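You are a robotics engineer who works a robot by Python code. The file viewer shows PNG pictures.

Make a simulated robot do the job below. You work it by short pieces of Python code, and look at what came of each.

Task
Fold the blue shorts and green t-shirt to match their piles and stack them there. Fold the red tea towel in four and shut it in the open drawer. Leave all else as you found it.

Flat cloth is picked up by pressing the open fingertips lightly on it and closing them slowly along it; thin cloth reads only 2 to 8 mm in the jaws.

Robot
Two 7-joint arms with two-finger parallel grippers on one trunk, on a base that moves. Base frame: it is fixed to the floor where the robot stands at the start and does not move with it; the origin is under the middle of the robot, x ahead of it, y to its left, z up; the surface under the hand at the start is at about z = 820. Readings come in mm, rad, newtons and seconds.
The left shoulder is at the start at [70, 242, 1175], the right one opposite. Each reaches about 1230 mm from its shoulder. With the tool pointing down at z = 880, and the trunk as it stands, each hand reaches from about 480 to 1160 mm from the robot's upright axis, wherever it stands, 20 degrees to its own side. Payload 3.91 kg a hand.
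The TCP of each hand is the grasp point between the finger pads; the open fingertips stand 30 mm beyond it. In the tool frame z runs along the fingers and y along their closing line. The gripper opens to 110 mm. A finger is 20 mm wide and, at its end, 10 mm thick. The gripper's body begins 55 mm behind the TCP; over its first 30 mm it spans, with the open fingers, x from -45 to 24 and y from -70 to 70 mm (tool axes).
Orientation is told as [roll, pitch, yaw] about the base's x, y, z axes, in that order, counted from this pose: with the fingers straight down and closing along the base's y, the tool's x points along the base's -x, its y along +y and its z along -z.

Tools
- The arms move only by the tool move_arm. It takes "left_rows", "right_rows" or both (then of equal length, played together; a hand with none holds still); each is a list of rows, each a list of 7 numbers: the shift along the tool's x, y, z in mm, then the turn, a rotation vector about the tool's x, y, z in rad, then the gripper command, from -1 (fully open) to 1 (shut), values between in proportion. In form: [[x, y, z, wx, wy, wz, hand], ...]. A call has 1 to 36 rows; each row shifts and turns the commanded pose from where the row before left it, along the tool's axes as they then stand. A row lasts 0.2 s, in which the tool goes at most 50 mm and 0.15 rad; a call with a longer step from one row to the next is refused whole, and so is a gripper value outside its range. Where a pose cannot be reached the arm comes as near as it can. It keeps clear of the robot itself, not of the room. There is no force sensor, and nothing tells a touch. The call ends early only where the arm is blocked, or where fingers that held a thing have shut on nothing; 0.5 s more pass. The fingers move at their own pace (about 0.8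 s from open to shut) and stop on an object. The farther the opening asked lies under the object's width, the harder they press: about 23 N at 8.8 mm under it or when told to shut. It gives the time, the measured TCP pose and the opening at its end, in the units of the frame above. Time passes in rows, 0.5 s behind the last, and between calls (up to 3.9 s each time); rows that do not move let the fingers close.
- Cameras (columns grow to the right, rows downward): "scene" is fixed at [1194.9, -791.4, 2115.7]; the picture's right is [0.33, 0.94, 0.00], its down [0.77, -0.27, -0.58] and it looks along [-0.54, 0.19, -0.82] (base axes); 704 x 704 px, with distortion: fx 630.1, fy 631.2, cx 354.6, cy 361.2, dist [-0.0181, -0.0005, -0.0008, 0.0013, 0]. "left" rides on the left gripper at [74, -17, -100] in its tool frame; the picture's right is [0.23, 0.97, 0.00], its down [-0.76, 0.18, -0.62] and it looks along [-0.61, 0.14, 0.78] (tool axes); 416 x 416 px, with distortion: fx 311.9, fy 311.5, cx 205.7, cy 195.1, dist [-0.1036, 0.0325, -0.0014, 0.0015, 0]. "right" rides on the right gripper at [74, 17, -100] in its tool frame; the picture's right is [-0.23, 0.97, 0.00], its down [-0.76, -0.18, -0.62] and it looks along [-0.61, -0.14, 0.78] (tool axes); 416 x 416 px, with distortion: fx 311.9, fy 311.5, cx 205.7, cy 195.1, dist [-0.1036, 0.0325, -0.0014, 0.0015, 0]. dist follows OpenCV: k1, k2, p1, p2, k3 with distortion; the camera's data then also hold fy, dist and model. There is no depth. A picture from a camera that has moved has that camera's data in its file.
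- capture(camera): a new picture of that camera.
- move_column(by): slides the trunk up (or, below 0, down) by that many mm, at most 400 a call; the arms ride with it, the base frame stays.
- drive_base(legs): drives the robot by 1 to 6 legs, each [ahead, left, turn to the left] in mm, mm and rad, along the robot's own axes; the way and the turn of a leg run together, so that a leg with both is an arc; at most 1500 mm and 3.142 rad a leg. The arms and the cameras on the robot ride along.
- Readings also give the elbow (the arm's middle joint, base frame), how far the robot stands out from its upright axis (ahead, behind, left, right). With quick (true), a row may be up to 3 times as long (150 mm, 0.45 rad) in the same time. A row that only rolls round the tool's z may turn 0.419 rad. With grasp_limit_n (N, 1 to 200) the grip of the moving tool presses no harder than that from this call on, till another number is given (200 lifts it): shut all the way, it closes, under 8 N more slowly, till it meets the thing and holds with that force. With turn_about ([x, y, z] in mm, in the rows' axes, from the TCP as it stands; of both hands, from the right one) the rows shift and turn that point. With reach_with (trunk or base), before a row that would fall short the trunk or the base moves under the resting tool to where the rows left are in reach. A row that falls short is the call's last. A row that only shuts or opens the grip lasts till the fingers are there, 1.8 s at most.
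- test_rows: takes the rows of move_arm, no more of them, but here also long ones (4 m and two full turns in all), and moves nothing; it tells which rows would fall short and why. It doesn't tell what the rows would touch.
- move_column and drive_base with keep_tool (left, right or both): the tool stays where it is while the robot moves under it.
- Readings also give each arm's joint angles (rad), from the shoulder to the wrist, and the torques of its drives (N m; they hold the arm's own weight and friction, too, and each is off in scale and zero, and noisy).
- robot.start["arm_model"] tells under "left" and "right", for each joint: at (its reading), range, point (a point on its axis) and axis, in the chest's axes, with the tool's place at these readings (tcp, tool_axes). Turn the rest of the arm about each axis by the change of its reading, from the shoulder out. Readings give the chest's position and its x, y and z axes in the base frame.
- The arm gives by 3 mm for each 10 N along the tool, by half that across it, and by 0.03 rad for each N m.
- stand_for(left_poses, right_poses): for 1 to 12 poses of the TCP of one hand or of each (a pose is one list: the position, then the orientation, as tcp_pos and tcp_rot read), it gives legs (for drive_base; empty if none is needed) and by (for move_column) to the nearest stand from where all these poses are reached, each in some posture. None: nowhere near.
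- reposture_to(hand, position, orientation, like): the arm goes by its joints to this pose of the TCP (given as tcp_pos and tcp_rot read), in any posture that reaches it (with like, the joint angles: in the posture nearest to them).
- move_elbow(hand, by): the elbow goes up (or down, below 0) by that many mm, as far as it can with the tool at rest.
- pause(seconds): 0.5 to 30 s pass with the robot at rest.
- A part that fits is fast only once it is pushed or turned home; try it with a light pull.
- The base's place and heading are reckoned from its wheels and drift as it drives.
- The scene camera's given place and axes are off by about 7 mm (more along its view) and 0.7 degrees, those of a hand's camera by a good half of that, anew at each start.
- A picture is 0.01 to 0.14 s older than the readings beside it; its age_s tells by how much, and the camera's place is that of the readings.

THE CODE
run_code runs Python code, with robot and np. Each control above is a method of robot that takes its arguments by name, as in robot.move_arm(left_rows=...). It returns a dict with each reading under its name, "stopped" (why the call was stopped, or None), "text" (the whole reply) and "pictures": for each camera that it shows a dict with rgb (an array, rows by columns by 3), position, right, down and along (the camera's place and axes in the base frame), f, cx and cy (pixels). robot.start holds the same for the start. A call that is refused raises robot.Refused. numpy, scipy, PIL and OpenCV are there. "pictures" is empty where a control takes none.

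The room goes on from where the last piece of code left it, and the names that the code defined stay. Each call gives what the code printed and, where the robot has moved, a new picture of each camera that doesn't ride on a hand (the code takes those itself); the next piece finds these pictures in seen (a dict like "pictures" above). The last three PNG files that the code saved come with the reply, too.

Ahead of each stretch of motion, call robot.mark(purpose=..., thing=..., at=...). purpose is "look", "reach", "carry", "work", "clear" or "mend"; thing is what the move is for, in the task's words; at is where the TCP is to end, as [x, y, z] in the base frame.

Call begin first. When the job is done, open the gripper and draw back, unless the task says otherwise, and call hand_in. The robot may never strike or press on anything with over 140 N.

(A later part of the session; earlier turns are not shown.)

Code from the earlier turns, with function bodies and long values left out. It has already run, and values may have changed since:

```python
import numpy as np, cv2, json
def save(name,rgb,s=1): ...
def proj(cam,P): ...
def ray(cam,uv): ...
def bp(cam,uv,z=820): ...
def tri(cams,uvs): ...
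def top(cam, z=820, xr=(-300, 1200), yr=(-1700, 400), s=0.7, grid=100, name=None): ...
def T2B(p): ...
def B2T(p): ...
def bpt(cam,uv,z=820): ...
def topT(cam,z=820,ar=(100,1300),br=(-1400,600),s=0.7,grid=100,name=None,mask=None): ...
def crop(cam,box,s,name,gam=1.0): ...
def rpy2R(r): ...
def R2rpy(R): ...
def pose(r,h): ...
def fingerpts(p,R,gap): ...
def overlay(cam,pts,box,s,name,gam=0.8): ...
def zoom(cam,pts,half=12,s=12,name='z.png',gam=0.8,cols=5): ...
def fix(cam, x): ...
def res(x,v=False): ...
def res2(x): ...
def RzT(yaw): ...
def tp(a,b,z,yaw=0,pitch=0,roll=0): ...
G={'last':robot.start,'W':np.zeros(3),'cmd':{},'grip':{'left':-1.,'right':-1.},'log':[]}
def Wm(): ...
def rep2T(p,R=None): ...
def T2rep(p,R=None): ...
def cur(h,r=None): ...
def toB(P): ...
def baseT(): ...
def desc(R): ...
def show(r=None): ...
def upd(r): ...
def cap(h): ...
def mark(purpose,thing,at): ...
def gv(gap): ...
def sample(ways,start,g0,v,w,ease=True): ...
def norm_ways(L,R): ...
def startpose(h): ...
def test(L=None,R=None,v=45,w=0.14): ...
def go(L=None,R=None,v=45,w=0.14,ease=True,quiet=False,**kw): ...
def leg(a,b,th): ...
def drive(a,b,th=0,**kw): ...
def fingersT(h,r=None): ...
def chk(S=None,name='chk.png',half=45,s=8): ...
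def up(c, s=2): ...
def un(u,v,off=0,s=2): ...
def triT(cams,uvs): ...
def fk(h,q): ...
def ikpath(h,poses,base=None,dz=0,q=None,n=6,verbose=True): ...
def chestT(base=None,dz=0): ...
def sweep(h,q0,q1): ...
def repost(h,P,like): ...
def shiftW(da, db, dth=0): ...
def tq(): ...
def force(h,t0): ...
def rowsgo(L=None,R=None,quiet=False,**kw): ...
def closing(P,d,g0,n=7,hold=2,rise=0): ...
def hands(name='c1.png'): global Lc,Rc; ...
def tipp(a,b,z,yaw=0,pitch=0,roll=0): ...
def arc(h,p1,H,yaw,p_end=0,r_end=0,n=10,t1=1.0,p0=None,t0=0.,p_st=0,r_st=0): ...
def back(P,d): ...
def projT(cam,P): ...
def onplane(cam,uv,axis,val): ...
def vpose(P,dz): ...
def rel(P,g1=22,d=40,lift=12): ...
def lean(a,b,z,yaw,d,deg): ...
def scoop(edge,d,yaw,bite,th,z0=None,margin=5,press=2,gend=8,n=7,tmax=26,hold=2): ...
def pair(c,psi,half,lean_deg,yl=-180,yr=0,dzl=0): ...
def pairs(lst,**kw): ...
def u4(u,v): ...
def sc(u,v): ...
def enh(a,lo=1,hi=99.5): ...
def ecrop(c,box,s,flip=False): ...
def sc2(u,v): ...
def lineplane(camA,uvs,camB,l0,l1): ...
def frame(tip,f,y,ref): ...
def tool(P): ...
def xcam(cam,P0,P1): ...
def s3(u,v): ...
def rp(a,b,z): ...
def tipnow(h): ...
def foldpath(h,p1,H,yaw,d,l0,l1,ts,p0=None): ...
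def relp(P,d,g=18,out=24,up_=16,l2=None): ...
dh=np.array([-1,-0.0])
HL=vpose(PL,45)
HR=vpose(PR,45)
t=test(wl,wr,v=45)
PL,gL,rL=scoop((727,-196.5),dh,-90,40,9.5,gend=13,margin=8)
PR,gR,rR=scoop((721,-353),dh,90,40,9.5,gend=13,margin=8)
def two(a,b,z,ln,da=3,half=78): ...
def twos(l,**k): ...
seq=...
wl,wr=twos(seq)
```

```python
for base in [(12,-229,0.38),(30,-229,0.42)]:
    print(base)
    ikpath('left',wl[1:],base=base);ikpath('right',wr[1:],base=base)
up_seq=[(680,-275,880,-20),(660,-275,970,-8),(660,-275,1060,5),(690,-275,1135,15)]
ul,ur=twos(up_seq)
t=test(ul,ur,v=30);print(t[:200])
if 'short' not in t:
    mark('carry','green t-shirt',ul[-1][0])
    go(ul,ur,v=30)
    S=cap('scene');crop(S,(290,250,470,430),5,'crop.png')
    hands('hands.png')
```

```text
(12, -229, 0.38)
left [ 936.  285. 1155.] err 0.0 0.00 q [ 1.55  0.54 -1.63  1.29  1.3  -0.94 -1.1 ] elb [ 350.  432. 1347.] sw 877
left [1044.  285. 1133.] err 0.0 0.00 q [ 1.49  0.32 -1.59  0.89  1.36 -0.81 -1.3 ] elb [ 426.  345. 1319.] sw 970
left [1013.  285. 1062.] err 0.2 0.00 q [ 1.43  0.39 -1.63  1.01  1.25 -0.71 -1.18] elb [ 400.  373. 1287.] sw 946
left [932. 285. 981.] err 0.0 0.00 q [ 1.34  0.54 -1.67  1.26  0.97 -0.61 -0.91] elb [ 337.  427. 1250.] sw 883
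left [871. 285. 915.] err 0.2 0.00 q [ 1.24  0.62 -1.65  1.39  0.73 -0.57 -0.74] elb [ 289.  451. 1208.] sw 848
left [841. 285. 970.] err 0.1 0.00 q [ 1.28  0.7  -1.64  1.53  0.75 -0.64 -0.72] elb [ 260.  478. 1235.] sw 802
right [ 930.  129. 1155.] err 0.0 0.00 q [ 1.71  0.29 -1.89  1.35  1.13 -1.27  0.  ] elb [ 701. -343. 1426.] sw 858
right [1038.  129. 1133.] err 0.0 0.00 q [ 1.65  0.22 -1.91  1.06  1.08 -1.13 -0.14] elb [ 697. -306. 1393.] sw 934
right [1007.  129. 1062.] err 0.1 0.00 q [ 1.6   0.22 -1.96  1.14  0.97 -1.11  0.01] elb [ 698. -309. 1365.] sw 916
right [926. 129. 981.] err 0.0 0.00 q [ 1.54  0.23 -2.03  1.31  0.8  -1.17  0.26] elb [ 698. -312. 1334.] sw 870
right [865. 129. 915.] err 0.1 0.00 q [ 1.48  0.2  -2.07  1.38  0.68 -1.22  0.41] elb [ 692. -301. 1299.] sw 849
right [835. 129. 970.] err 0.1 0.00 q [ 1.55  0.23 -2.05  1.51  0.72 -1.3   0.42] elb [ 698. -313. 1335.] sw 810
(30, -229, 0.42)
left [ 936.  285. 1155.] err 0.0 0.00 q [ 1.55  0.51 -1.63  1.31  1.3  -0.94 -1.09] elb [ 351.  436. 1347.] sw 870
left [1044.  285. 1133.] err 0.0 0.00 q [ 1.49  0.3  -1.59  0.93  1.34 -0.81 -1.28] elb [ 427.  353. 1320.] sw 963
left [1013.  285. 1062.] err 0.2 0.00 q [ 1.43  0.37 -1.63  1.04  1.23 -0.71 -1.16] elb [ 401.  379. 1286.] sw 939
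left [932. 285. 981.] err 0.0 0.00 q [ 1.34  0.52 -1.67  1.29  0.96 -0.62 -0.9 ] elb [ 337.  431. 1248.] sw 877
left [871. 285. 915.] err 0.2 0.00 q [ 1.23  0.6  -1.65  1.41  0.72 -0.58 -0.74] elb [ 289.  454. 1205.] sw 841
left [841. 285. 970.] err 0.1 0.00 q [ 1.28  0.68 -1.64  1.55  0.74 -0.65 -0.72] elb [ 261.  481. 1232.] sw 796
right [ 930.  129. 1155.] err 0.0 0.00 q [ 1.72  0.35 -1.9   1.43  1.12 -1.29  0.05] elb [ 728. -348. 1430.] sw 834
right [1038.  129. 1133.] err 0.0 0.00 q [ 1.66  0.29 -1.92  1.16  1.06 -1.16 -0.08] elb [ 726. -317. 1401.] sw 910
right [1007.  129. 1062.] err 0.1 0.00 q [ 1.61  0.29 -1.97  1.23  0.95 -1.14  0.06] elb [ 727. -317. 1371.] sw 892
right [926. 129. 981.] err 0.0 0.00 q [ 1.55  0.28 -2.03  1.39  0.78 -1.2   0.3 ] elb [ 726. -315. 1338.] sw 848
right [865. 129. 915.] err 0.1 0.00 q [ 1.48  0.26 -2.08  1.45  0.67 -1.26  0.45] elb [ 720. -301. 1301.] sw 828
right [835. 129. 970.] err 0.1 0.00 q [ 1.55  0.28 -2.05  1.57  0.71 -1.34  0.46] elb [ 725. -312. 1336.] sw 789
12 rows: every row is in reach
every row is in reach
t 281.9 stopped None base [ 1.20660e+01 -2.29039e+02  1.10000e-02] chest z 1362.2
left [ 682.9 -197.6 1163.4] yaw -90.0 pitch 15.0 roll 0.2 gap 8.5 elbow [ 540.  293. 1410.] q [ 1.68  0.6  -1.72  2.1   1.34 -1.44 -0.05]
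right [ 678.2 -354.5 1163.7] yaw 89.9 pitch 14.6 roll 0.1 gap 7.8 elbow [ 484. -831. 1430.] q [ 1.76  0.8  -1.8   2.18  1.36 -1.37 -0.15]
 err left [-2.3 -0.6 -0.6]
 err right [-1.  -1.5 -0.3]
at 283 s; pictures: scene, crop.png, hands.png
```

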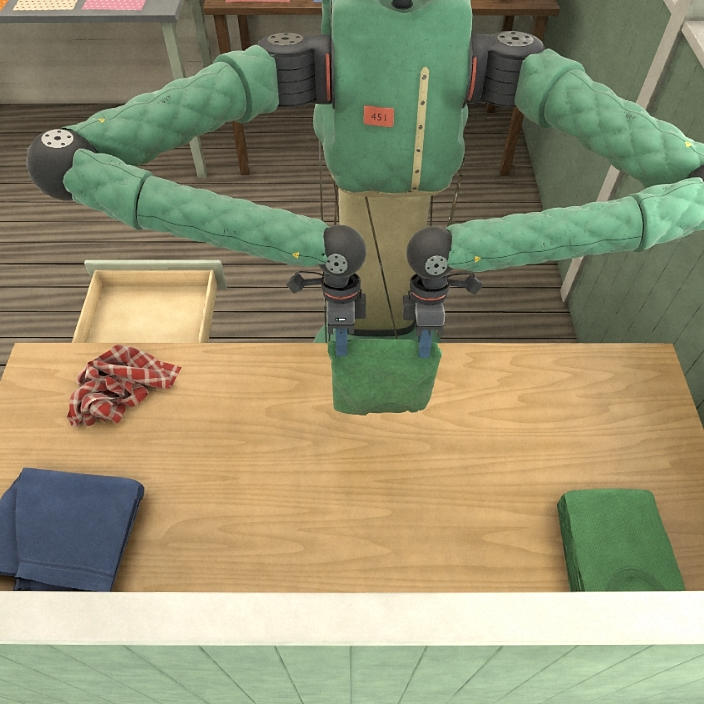

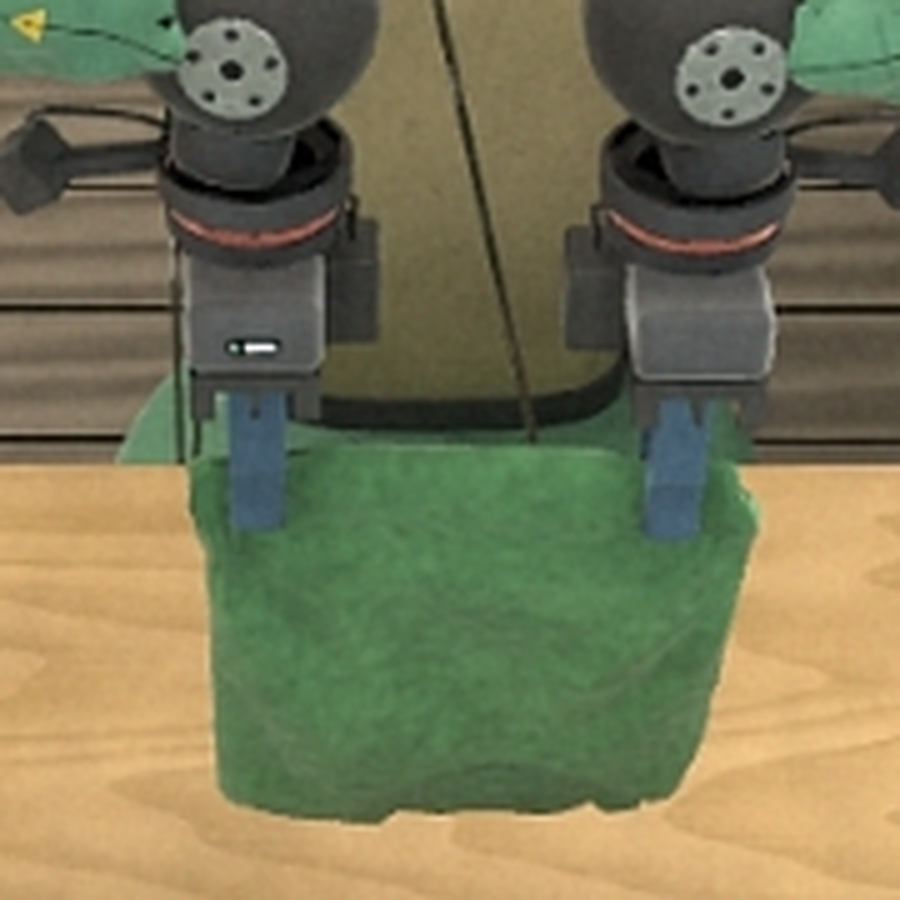

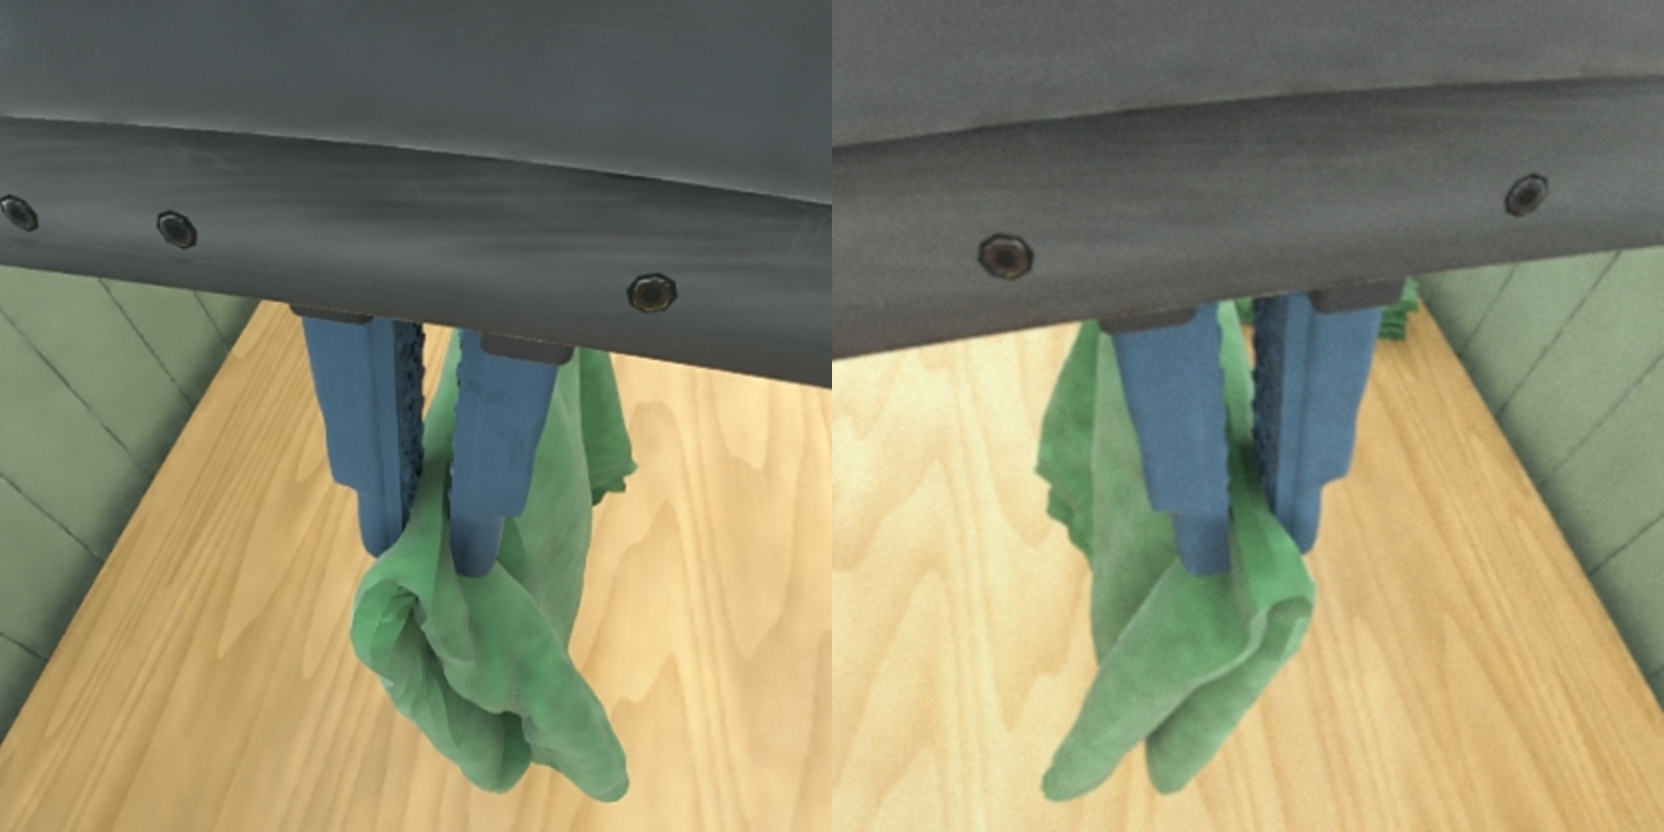

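```python
for nm,(u,v) in {'rs':(230,800),'rn':(380,822),'ln':(610,810),'ls':(675,797),'topmid':(470,445),'rtop':(192,460),'ltop':(757,510)}.items():
    uv=(290+u/5-0.4,250+v/5-0.4)
    p0=bpt(S,uv,1200);p1=bpt(S,uv,820);p0=np.array(p0,float);p1=np.array(p1,float)
    print(nm,[ (p0+(p1-p0)*(a-p0[0])/(p1[0]-p0[0])).round(0) for a in (685,700)])
```

```text
rs [array([[685., 685., 685.]]), array([[700., 700., 700.]])]
rn [array([[685., 685., 685.]]), array([[700., 700., 700.]])]
ln [array([[685., 685., 685.]]), array([[700., 700., 700.]])]
ls [array([[685., 685., 685.]]), array([[700., 700., 700.]])]
topmid [array([[685., 685., 685.]]), array([[700., 700., 700.]])]
rtop [array([[685., 685., 685.]]), array([[700., 700., 700.]])]
ltop [array([[685., 685., 685.]]), array([[700., 700., 700.]])]
at 283 s; pictures: none, as the robot has not moved
```

```python
for nm,(u,v) in {'rs':(230,800),'rn':(380,822),'ln':(610,810),'ls':(675,797),'topmid':(470,445),'rtop':(192,460),'ltop':(757,510),'rtip':(258,530),'ltip':(672,538)}.items():
    uv=[(290+u/5-0.4,250+v/5-0.4)]
    print(nm,[onplane(S,uv,0,a) for a in (680,695)])
# bottom corners in hand cams
print(triT([S,Lc],[(290+230/5-0.4,250+800/5-0.4),un(625,488)]))
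```

```text
rs [array([[ 680. , -373.3,  906.1]]), array([[ 695. , -372.7,  931.6]])]
rn [array([[ 680. , -306.2,  886.6]]), array([[ 695. , -306.9,  912.6]])]
ln [array([[ 680. , -203.5,  897.2]]), array([[ 695. , -206.4,  922.9]])]
ls [array([[ 680. , -175.5,  908.6]]), array([[ 695., -179.,  934.]])]
topmid [array([[ 680. , -278.1, 1168.7]]), array([[ 695. , -279.5, 1188.7]])]
rtop [array([[ 680. , -383. , 1159.2]]), array([[ 695. , -382.2, 1179.4]])]
ltop [array([[ 680. , -165. , 1126.8]]), array([[ 695. , -168.7, 1147.7]])]
rtip [array([[ 680. , -358.6, 1113.4]]), array([[ 695. , -358.2, 1134.6]])]
ltip [array([[ 680. , -196.1, 1108. ]]), array([[ 695. , -199.2, 1129.3]])]
(array([ 661. , -380.2,  890.3]), array([10.5, 10.5]))
at 283 s; pictures: none, as the robot has not moved
```

```python
for uv in [(637,468),(625,488),(597,503)]:
    print('L',[onplane(Lc,[un(*uv)],2,z) for z in (900,930)])
for uv in [(1037,470),(1050,515),(1085,553)]:
    print('R',[onplane(Rc,[un(*uv,832)],2,z) for z in (900,930)])
for uv in [(500,792),(610,800)]:
    print('Lnear',[onplane(Lc,[un(*uv)],1,b) for b in (-165,-175)])
for uv in [(1165,792),(1058,800)]:
    print('Rnear',[onplane(Rc,[un(*uv,832)],1,b) for b in (-383,-373)])
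```

```text
L [array([[ 646., -400.,  900.]]), array([[ 645.7, -376.8,  930. ]])]
L [array([[ 653.6, -382.7,  900. ]]), array([[ 652.7, -360.9,  930. ]])]
L [array([[ 671.6, -369.5,  900. ]]), array([[ 669.1, -348.8,  930. ]])]
R [array([[ 642.7, -153.1,  900. ]]), array([[ 642.6, -176.4,  930. ]])]
R [array([[ 650.3, -190.3,  900. ]]), array([[ 649.6, -210.4,  930. ]])]
R [array([[ 670.8, -220.2,  900. ]]), array([[ 668.3, -237.7,  930. ]])]
Lnear [array([[ 688.4, -165. , 1010.4]]), array([[ 699.4, -175. ,  951.1]])]
Lnear [array([[ 649.4, -165. , 1030.5]]), array([[ 651.1, -175. ,  976. ]])]
Rnear [array([[ 683.1, -383. , 1004.5]]), array([[ 692.8, -373. ,  946.9]])]
Rnear [array([[ 645.6, -383. , 1023. ]]), array([[ 646.5, -373. ,  969.7]])]
at 283 s; pictures: none, as the robot has not moved
```

```python
wl,wr=twos([(900,120,1145,28),(1010,207,1140,36),(1062,207,1132,38)])
mark('carry','green t-shirt',wl[-1][0])
drive(12,-229,0.35)
t=test(wl,wr,v=30);print(t[:300])
ikpath('left',wl);ikpath('right',wr)
S=cap('scene');print(chk(S))
```

```text
t 285.1 stopped None base [  11.084 -228.964    0.348] chest z 1362.2
left [ 634.9   22.2 1163.8] yaw -70.1 pitch 14.1 roll 5.3 gap 8.2 elbow [ 337.  440. 1410.] q [ 1.68  0.6  -1.72  2.1   1.34 -1.44 -0.06]
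right [ 682.2 -127.2 1163. ] yaw 109.8 pitch 13.7 roll 5.1 gap 7.8 elbow [ 656. -640. 1429.] q [ 1.76  0.8  -1.8   2.18  1.36 -1.37 -0.15]
18 rows: every row is in reach
every row is in reach
left [ 889.  198. 1171.] err 0.0 0.00 q [ 1.62  0.57 -1.69  1.47  1.33 -1.08 -0.93] elb [ 358.  430. 1380.] sw 821
left [ 995.  285. 1164.] err 0.0 0.00 q [ 1.56  0.47 -1.64  1.11  1.37 -0.9  -1.2 ] elb [ 396.  393. 1352.] sw 924
left [1047.  285. 1156.] err 0.2 0.00 q [ 1.53  0.36 -1.61  0.9   1.41 -0.86 -1.31] elb [ 434.  347. 1338.] sw 969
right [ 883.   42. 1171.] err 0.0 0.00 q [ 1.71  0.43 -1.81  1.57  1.2  -1.36 -0.02] elb [ 700. -442. 1425.] sw 789
right [ 989.  129. 1164.] err 0.0 0.00 q [ 1.66  0.22 -1.83  1.16  1.12 -1.24 -0.14] elb [ 693. -328. 1403.] sw 910
right [1041.  129. 1156.] err 0.1 0.00 q [ 1.64  0.18 -1.83  1.01  1.11 -1.17 -0.23] elb [ 689. -305. 1388.] sw 947
left 491 288
right 417 308
None
at 286 s; pictures: scene, chk.png
```

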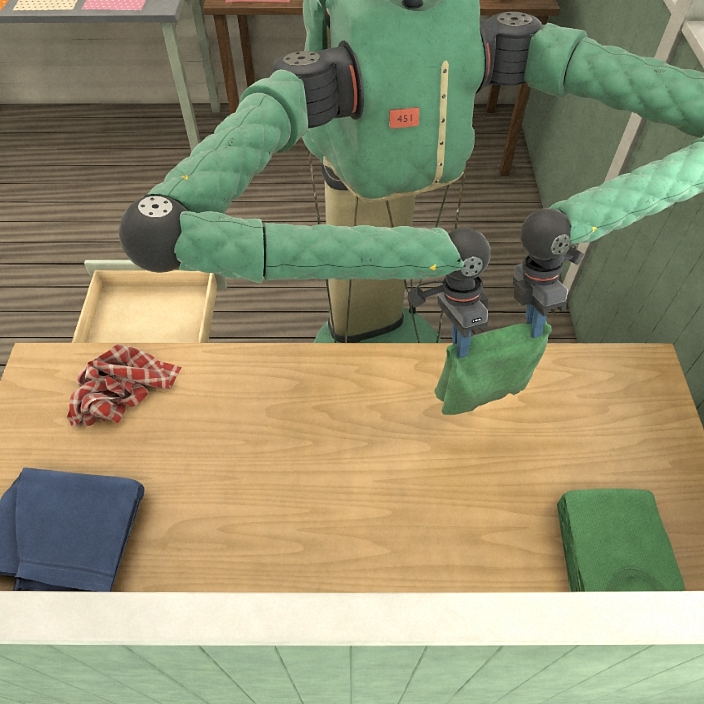

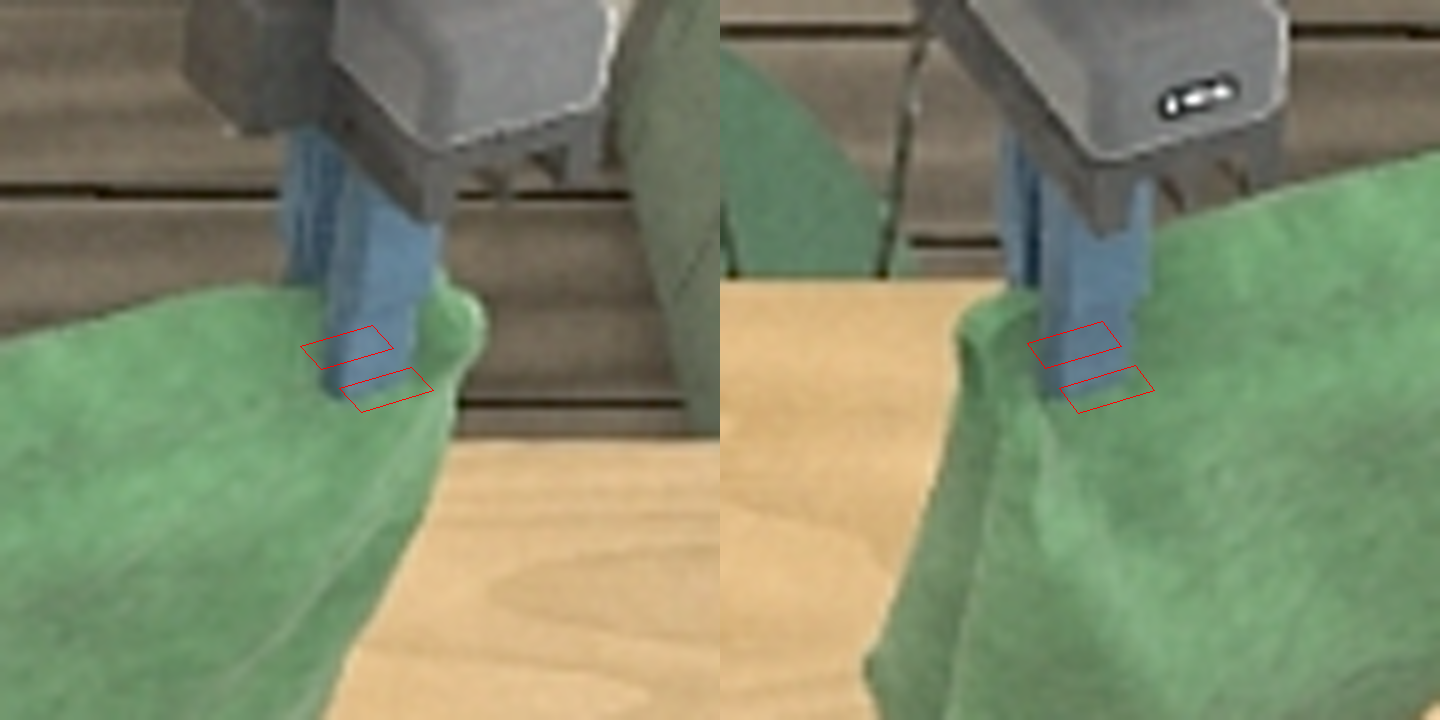

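```python
go(wl,wr,v=30)
upd(robot.pause(seconds=1.0))
S=cap('scene');crop(S,(524,380,704,600),4,'crop.png')
hands('hands.png')
a=topT(Lc,875,(820,1160),(80,340),2.6,20)
b=topT(Rc,875,(820,1160),(80,340),2.6,20)
save('e.png',np.hstack([b,a]))
```

```text
t 291.4 stopped None base [  11.118 -229.059    0.346] chest z 1361.5
left [1046.3  287.4 1154.9] yaw -90.2 pitch 38.2 roll -0.3 gap 8.2 elbow [ 419.  358. 1347.] q [ 1.54  0.4  -1.61  0.97  1.39 -0.86 -1.27]
right [1041.1  130.2 1155.6] yaw 89.7 pitch 37.9 roll -0.3 gap 7.8 elbow [ 687. -319. 1398.] q [ 1.66  0.19 -1.83  1.06  1.1  -1.19 -0.2 ]
 err left [-0.3  2.4 -0.7]
 err right [ 0.5  1.2 -0. ]
at 293 s; pictures: scene, crop.png, hands.png, e.png
```

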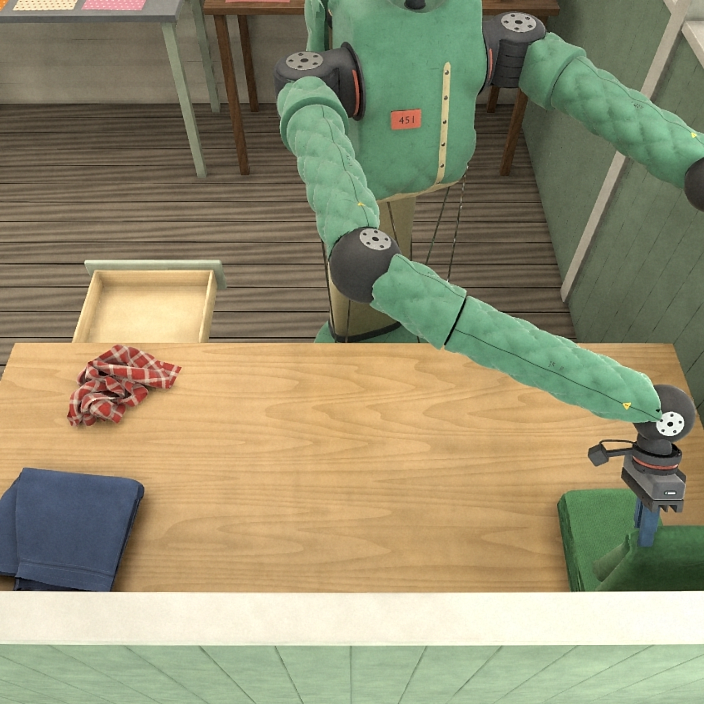

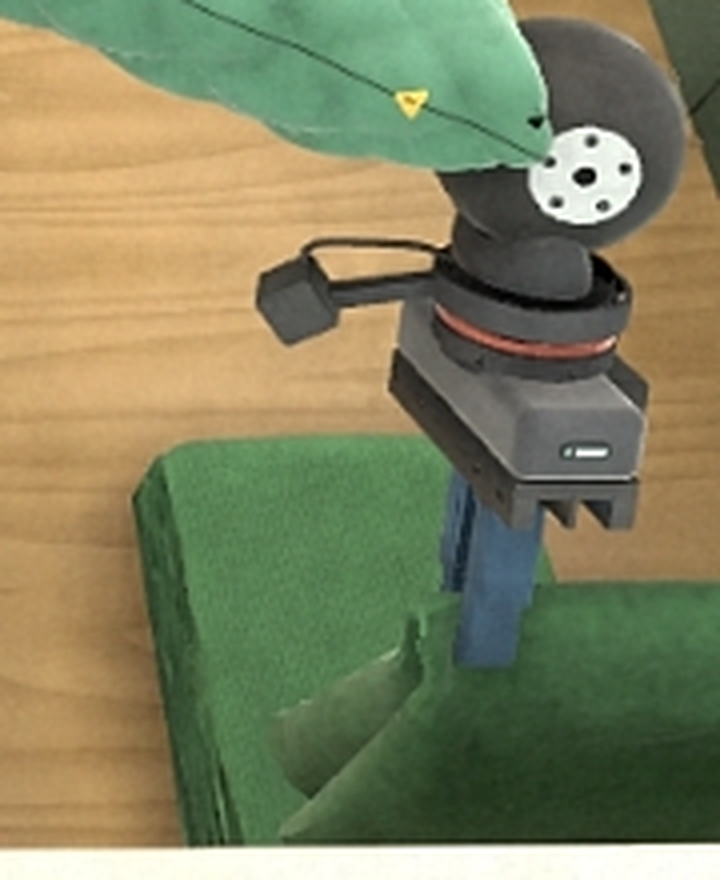

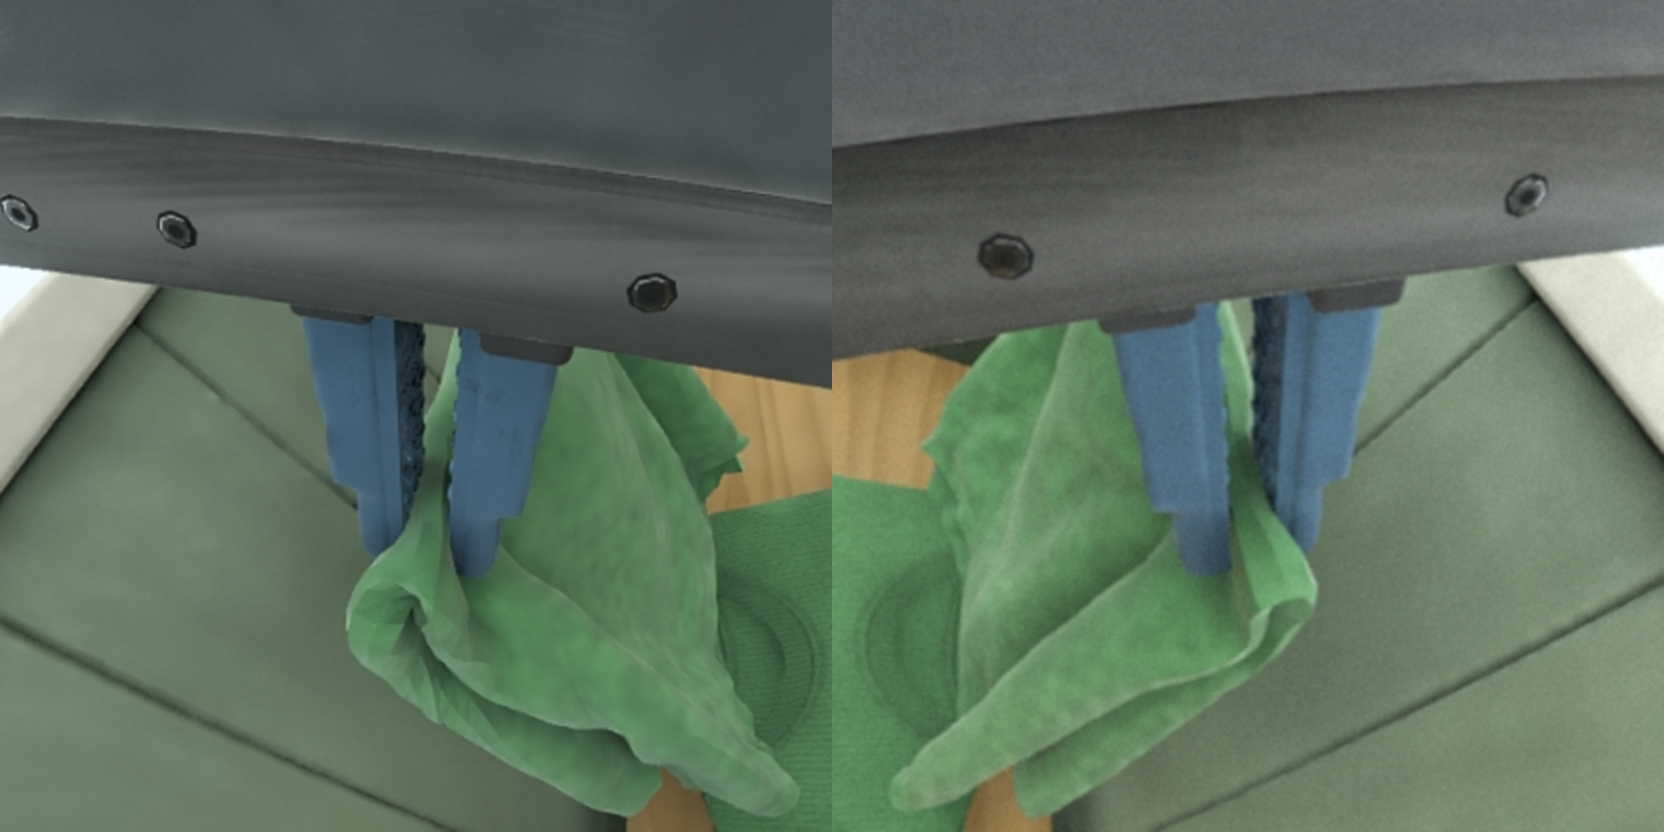

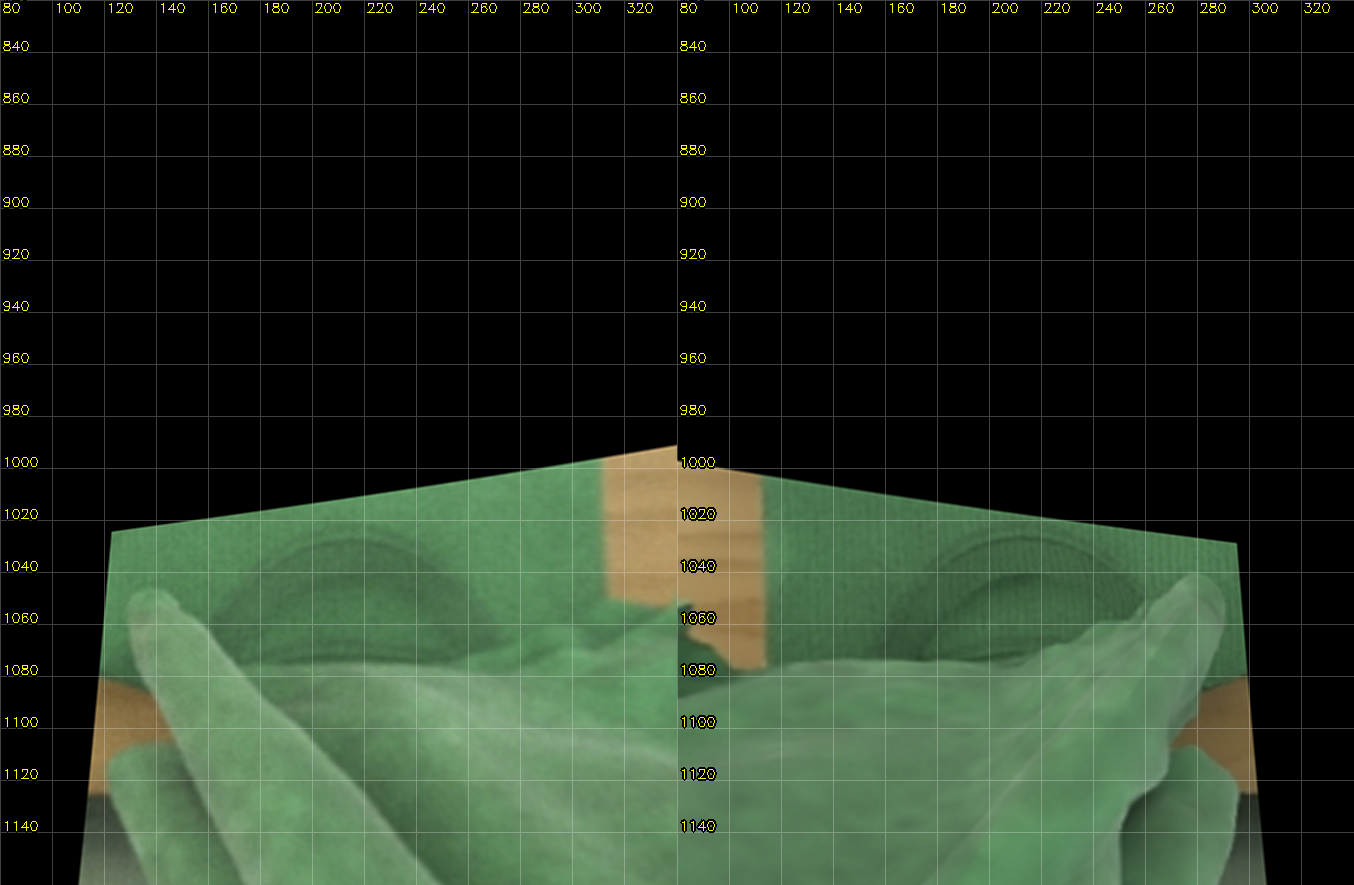

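```python
seq=[(1082,211,1112,40),(1080,211,1076,40),(1045,211,1048,41),(995,211,1018,42),(945,211,978,44),(903,211,935,46),(884,211,912,47)]
wl,wr=twos(seq,da=2,half=77.5)
t=test(wl,wr,v=22);print(t[:300])
ikpath('left',wl)
if 'short' not in t:
    mark('carry','green t-shirt',wl[-1][0])
    go(wl,wr,v=22)
    S=cap('scene');crop(S,(524,420,704,600),5,'crop.png')
    hands('hands.png')
    a=topT(Lc,880,(820,1160),(80,340),2.6,20)
    b=topT(Rc,880,(820,1160),(80,340),2.6,20)
    save('e.png',np.hstack([b,a]))
```

```text
16 rows: every row is in reach
every row is in reach
left [1065.  288. 1135.] err 0.1 0.00 q [ 1.51  0.33 -1.6   0.85  1.4  -0.8  -1.33] elb [ 446.  338. 1322.] sw 979
left [1063.  288. 1099.] err 0.0 0.00 q [ 1.47  0.32 -1.61  0.84  1.39 -0.77 -1.33] elb [ 446.  336. 1304.] sw 981
left [1027.  288. 1071.] err 0.1 0.00 q [ 1.46  0.41 -1.65  1.    1.3  -0.72 -1.2 ] elb [ 416.  374. 1296.] sw 949
left [ 977.  288. 1040.] err 0.1 0.00 q [ 1.44  0.52 -1.68  1.19  1.17 -0.69 -1.04] elb [ 377.  415. 1287.] sw 904
left [ 926.  288. 1000.] err 0.2 0.00 q [ 1.39  0.61 -1.7   1.33  0.99 -0.64 -0.88] elb [ 337.  446. 1268.] sw 863
left [883. 288. 956.] err 0.1 0.00 q [ 1.32  0.67 -1.69  1.43  0.81 -0.61 -0.74] elb [ 303.  464. 1240.] sw 834
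left [864. 288. 932.] err 0.0 0.00 q [ 1.27  0.69 -1.67  1.46  0.72 -0.59 -0.69] elb [ 287.  470. 1223.] sw 824
t 297.8 stopped None base [  11.118 -229.059    0.348] chest z 1359.8
left [864.1 290.3 932.5] yaw -90.2 pitch 47.1 roll -0.5 gap 8.2 elbow [ 273.  466. 1227.] q [ 1.26  0.71 -1.65  1.48  0.72 -0.59 -0.69]
right [860.1 134.6 932.8] yaw 90.0 pitch 47.2 roll 0.1 gap 7.8 elbow [ 684. -317. 1300.] q [ 1.49  0.18 -2.02  1.42  0.67 -1.27  0.38]
 err left [0.1 1.8 0. ]
 err right [0.1 1.1 0.3]
at 300 s; pictures: scene, crop.png, hands.png, e.png
```

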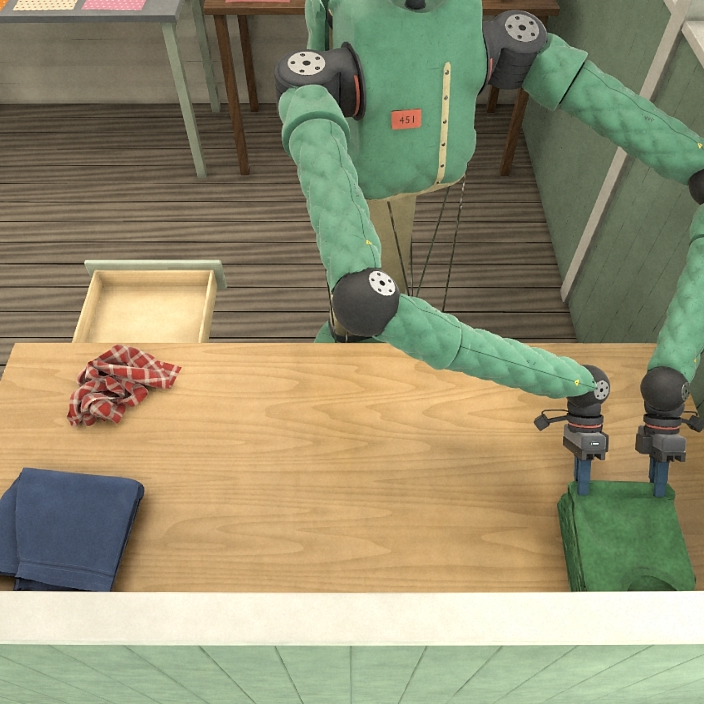

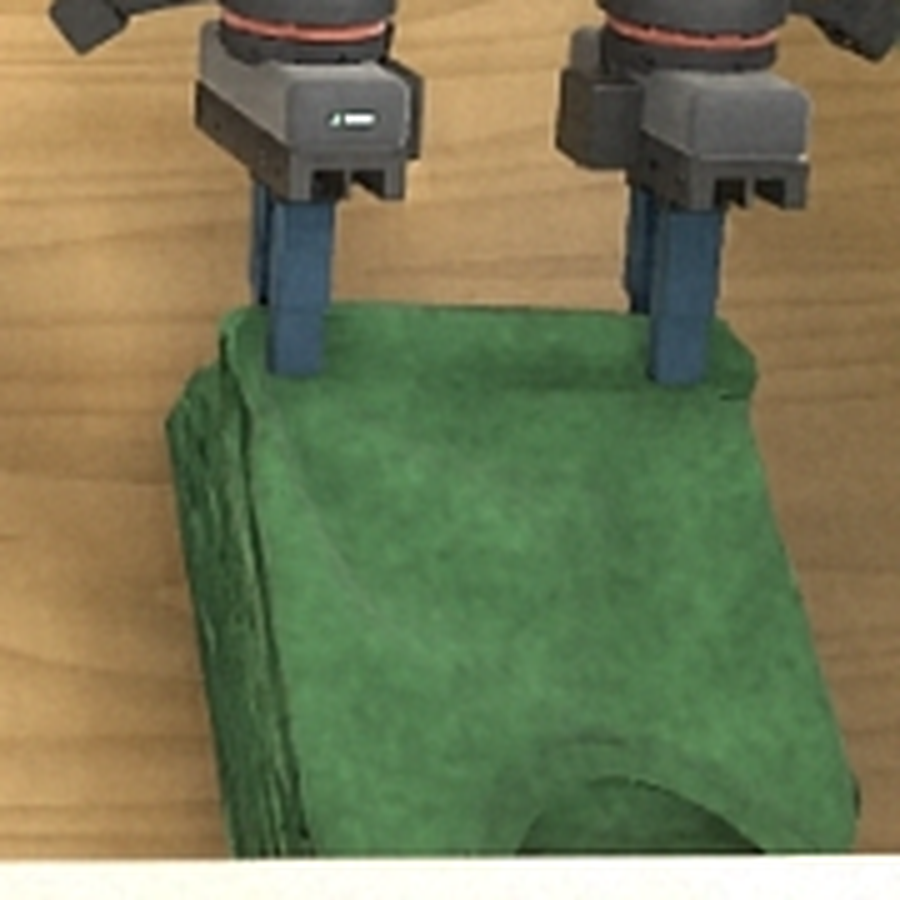

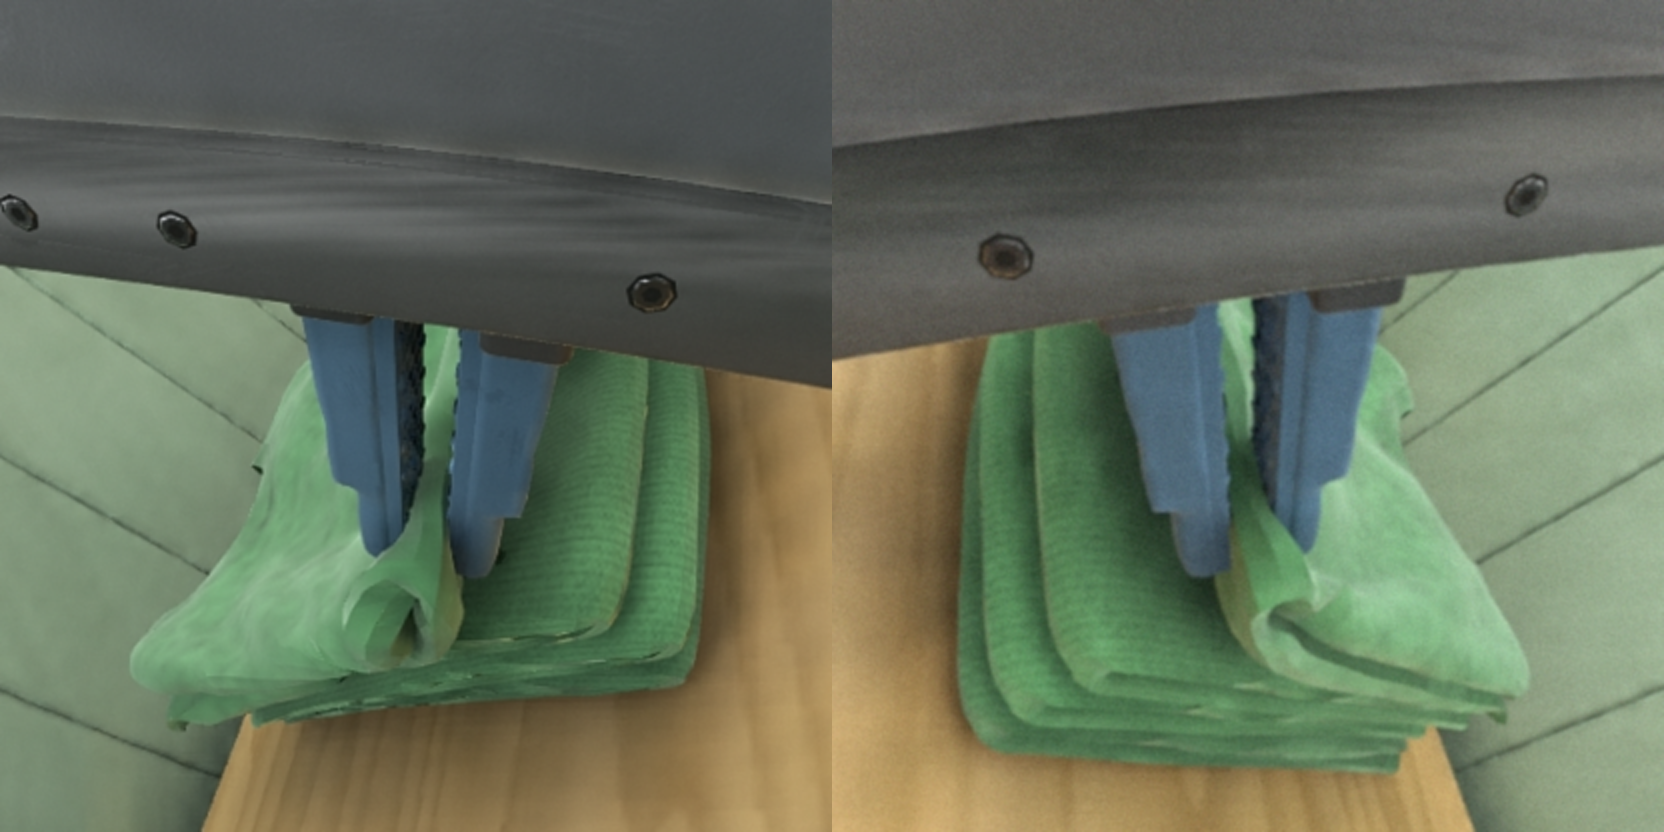

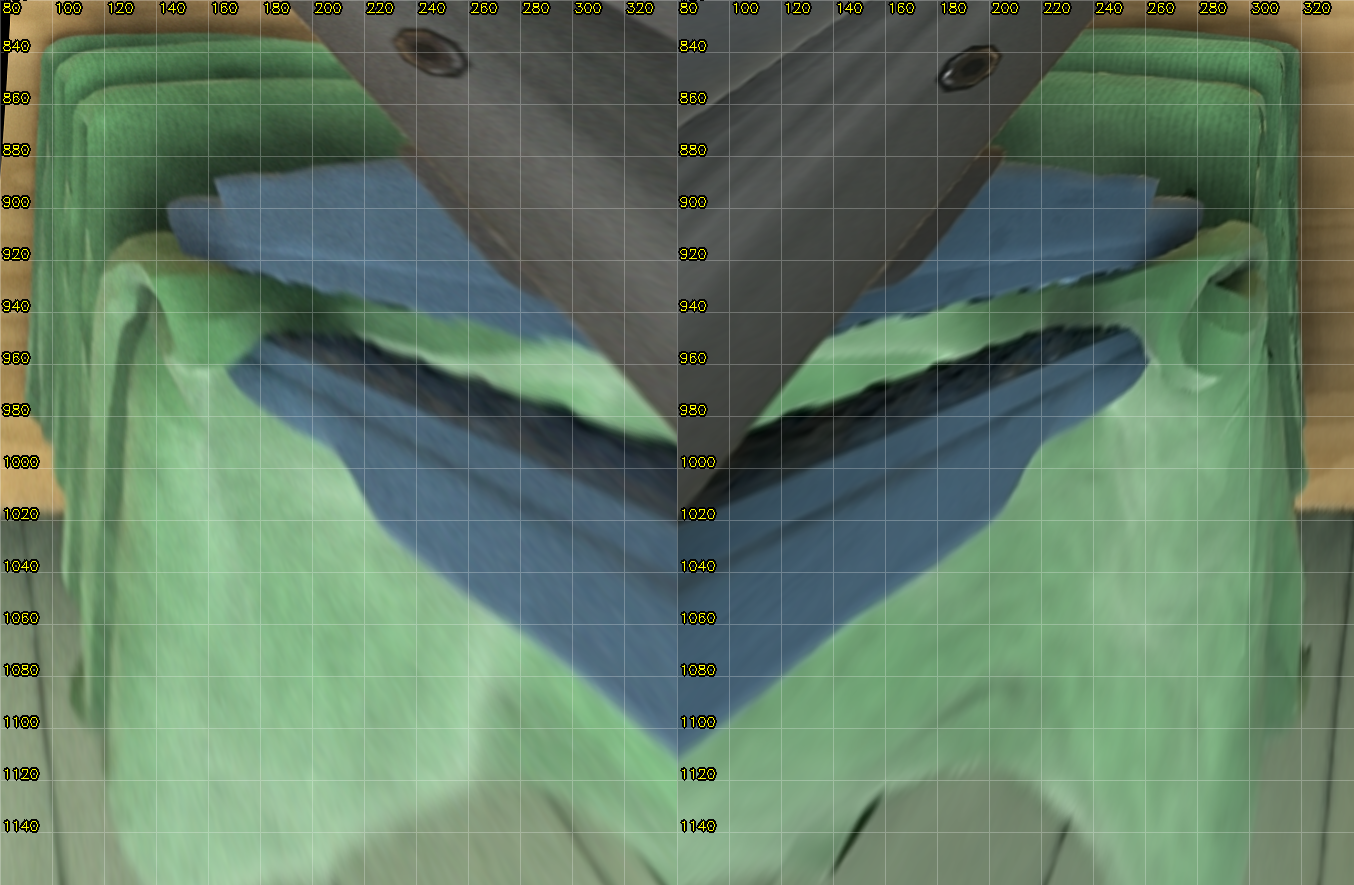

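```python
show();print(tipnow('left'),tipnow('right'))
S=cap('scene')
a=topT(S,895,(820,1080),(70,360),2.6,20)
save('e.png',a)
# collar low point and neck, by the two hand cameras + scene
Lc=cap('left');Rc=cap('right')
print('pile near-right corner', onplane(Rc,[un(1100,690,832)],2,866), 'near-left',onplane(Lc,[un(608,628)],2,866))
print('hem corner R',triT([Lc,Rc],[un(255,467),un(1505,715,832)]))
print('hem corner L',triT([Lc,Rc],[un(175,725),un(1410,412,832)]))
```

```text
t 297.8 stopped None base [  11.118 -229.059    0.348] chest z 1359.8
left [864.1 290.3 932.5] yaw -90.2 pitch 47.1 roll -0.5 gap 8.2 elbow [ 273.  466. 1227.] q [ 1.26  0.71 -1.65  1.48  0.72 -0.59 -0.69]
right [860.1 134.6 932.8] yaw 90.0 pitch 47.2 roll 0.1 gap 7.8 elbow [ 684. -317. 1300.] q [ 1.49  0.18 -2.02  1.42  0.67 -1.27  0.38]
[886.  288.5 912. ] [882.  133.5 912. ]
pile near-right corner [[875.9 114.8 866. ]] near-left [[866.4 297.1 866. ]]
hem corner R (array([1177.7,  123.6,  861.1]), array([9.2, 9.2]))
hem corner L (array([1125.7,  313.9,  880. ]), array([14.7, 14.7]))
at 302 s; pictures: e.png
```

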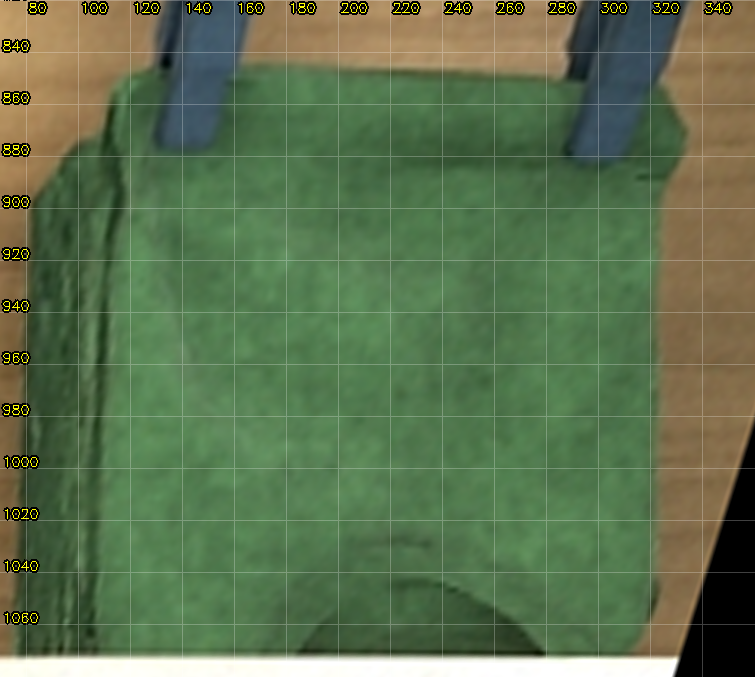

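```python
EL,ER=two(879,208,897,48,da=1,half=77.5)
go([EL],[ER],v=10,quiet=True)
rl=relp(EL,(1,0),g=22,out=32,up_=12);rr=relp(ER,(1,0),g=22,out=32,up_=12)
rl.append(((rl[-1][0][0]+[-12,-10,50],rl[-1][0][1]),rl[-1][1]));rr.append(((rr[-1][0][0]+[-12,-10,50],rr[-1][0][1]),rr[-1][1]))
t=test(rl,rr,v=[1,12,25]);print(t[:300]);ikpath('left',[x[0] for x in rl])
mark('clear','green t-shirt',rr[-1][0][0])
go(rl,rr,v=[1,12,25])
S=cap('scene');crop(S,(524,420,704,600),5,'crop.png')
hands('hands.png')
```

```text
8 rows: every row is in reach
every row is in reach
left [856. 286. 918.] err 0.0 0.00 q [ 1.23  0.7  -1.64  1.47  0.66 -0.59 -0.66] elb [ 278.  470. 1206.] sw 822
left [826. 286. 929.] err 0.0 0.00 q [ 1.22  0.75 -1.63  1.56  0.63 -0.62 -0.63] elb [ 252.  487. 1210.] sw 792
left [814. 276. 979.] err 0.1 0.00 q [ 1.27  0.79 -1.62  1.65  0.66 -0.69 -0.64] elb [ 243.  499. 1233.] sw 760
t 305.9 stopped None base [  11.118 -229.059    0.348] chest z 1357.0
left [813.5 275.8 979.8] yaw -90.0 pitch 48.1 roll -0.2 gap 24.5 elbow [ 232.  495. 1242.] q [ 1.28  0.81 -1.63  1.68  0.66 -0.69 -0.62]
right [811.8 120.8 979.9] yaw 90.1 pitch 48.3 roll -0.1 gap 25.8 elbow [ 690. -336. 1332.] q [ 1.55  0.22 -2.01  1.59  0.68 -1.39  0.44]
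 err left [-0.2  0.3  0.7]
 err right [0.1 0.3 0.8]
at 306 s; pictures: scene, crop.png, hands.png
```

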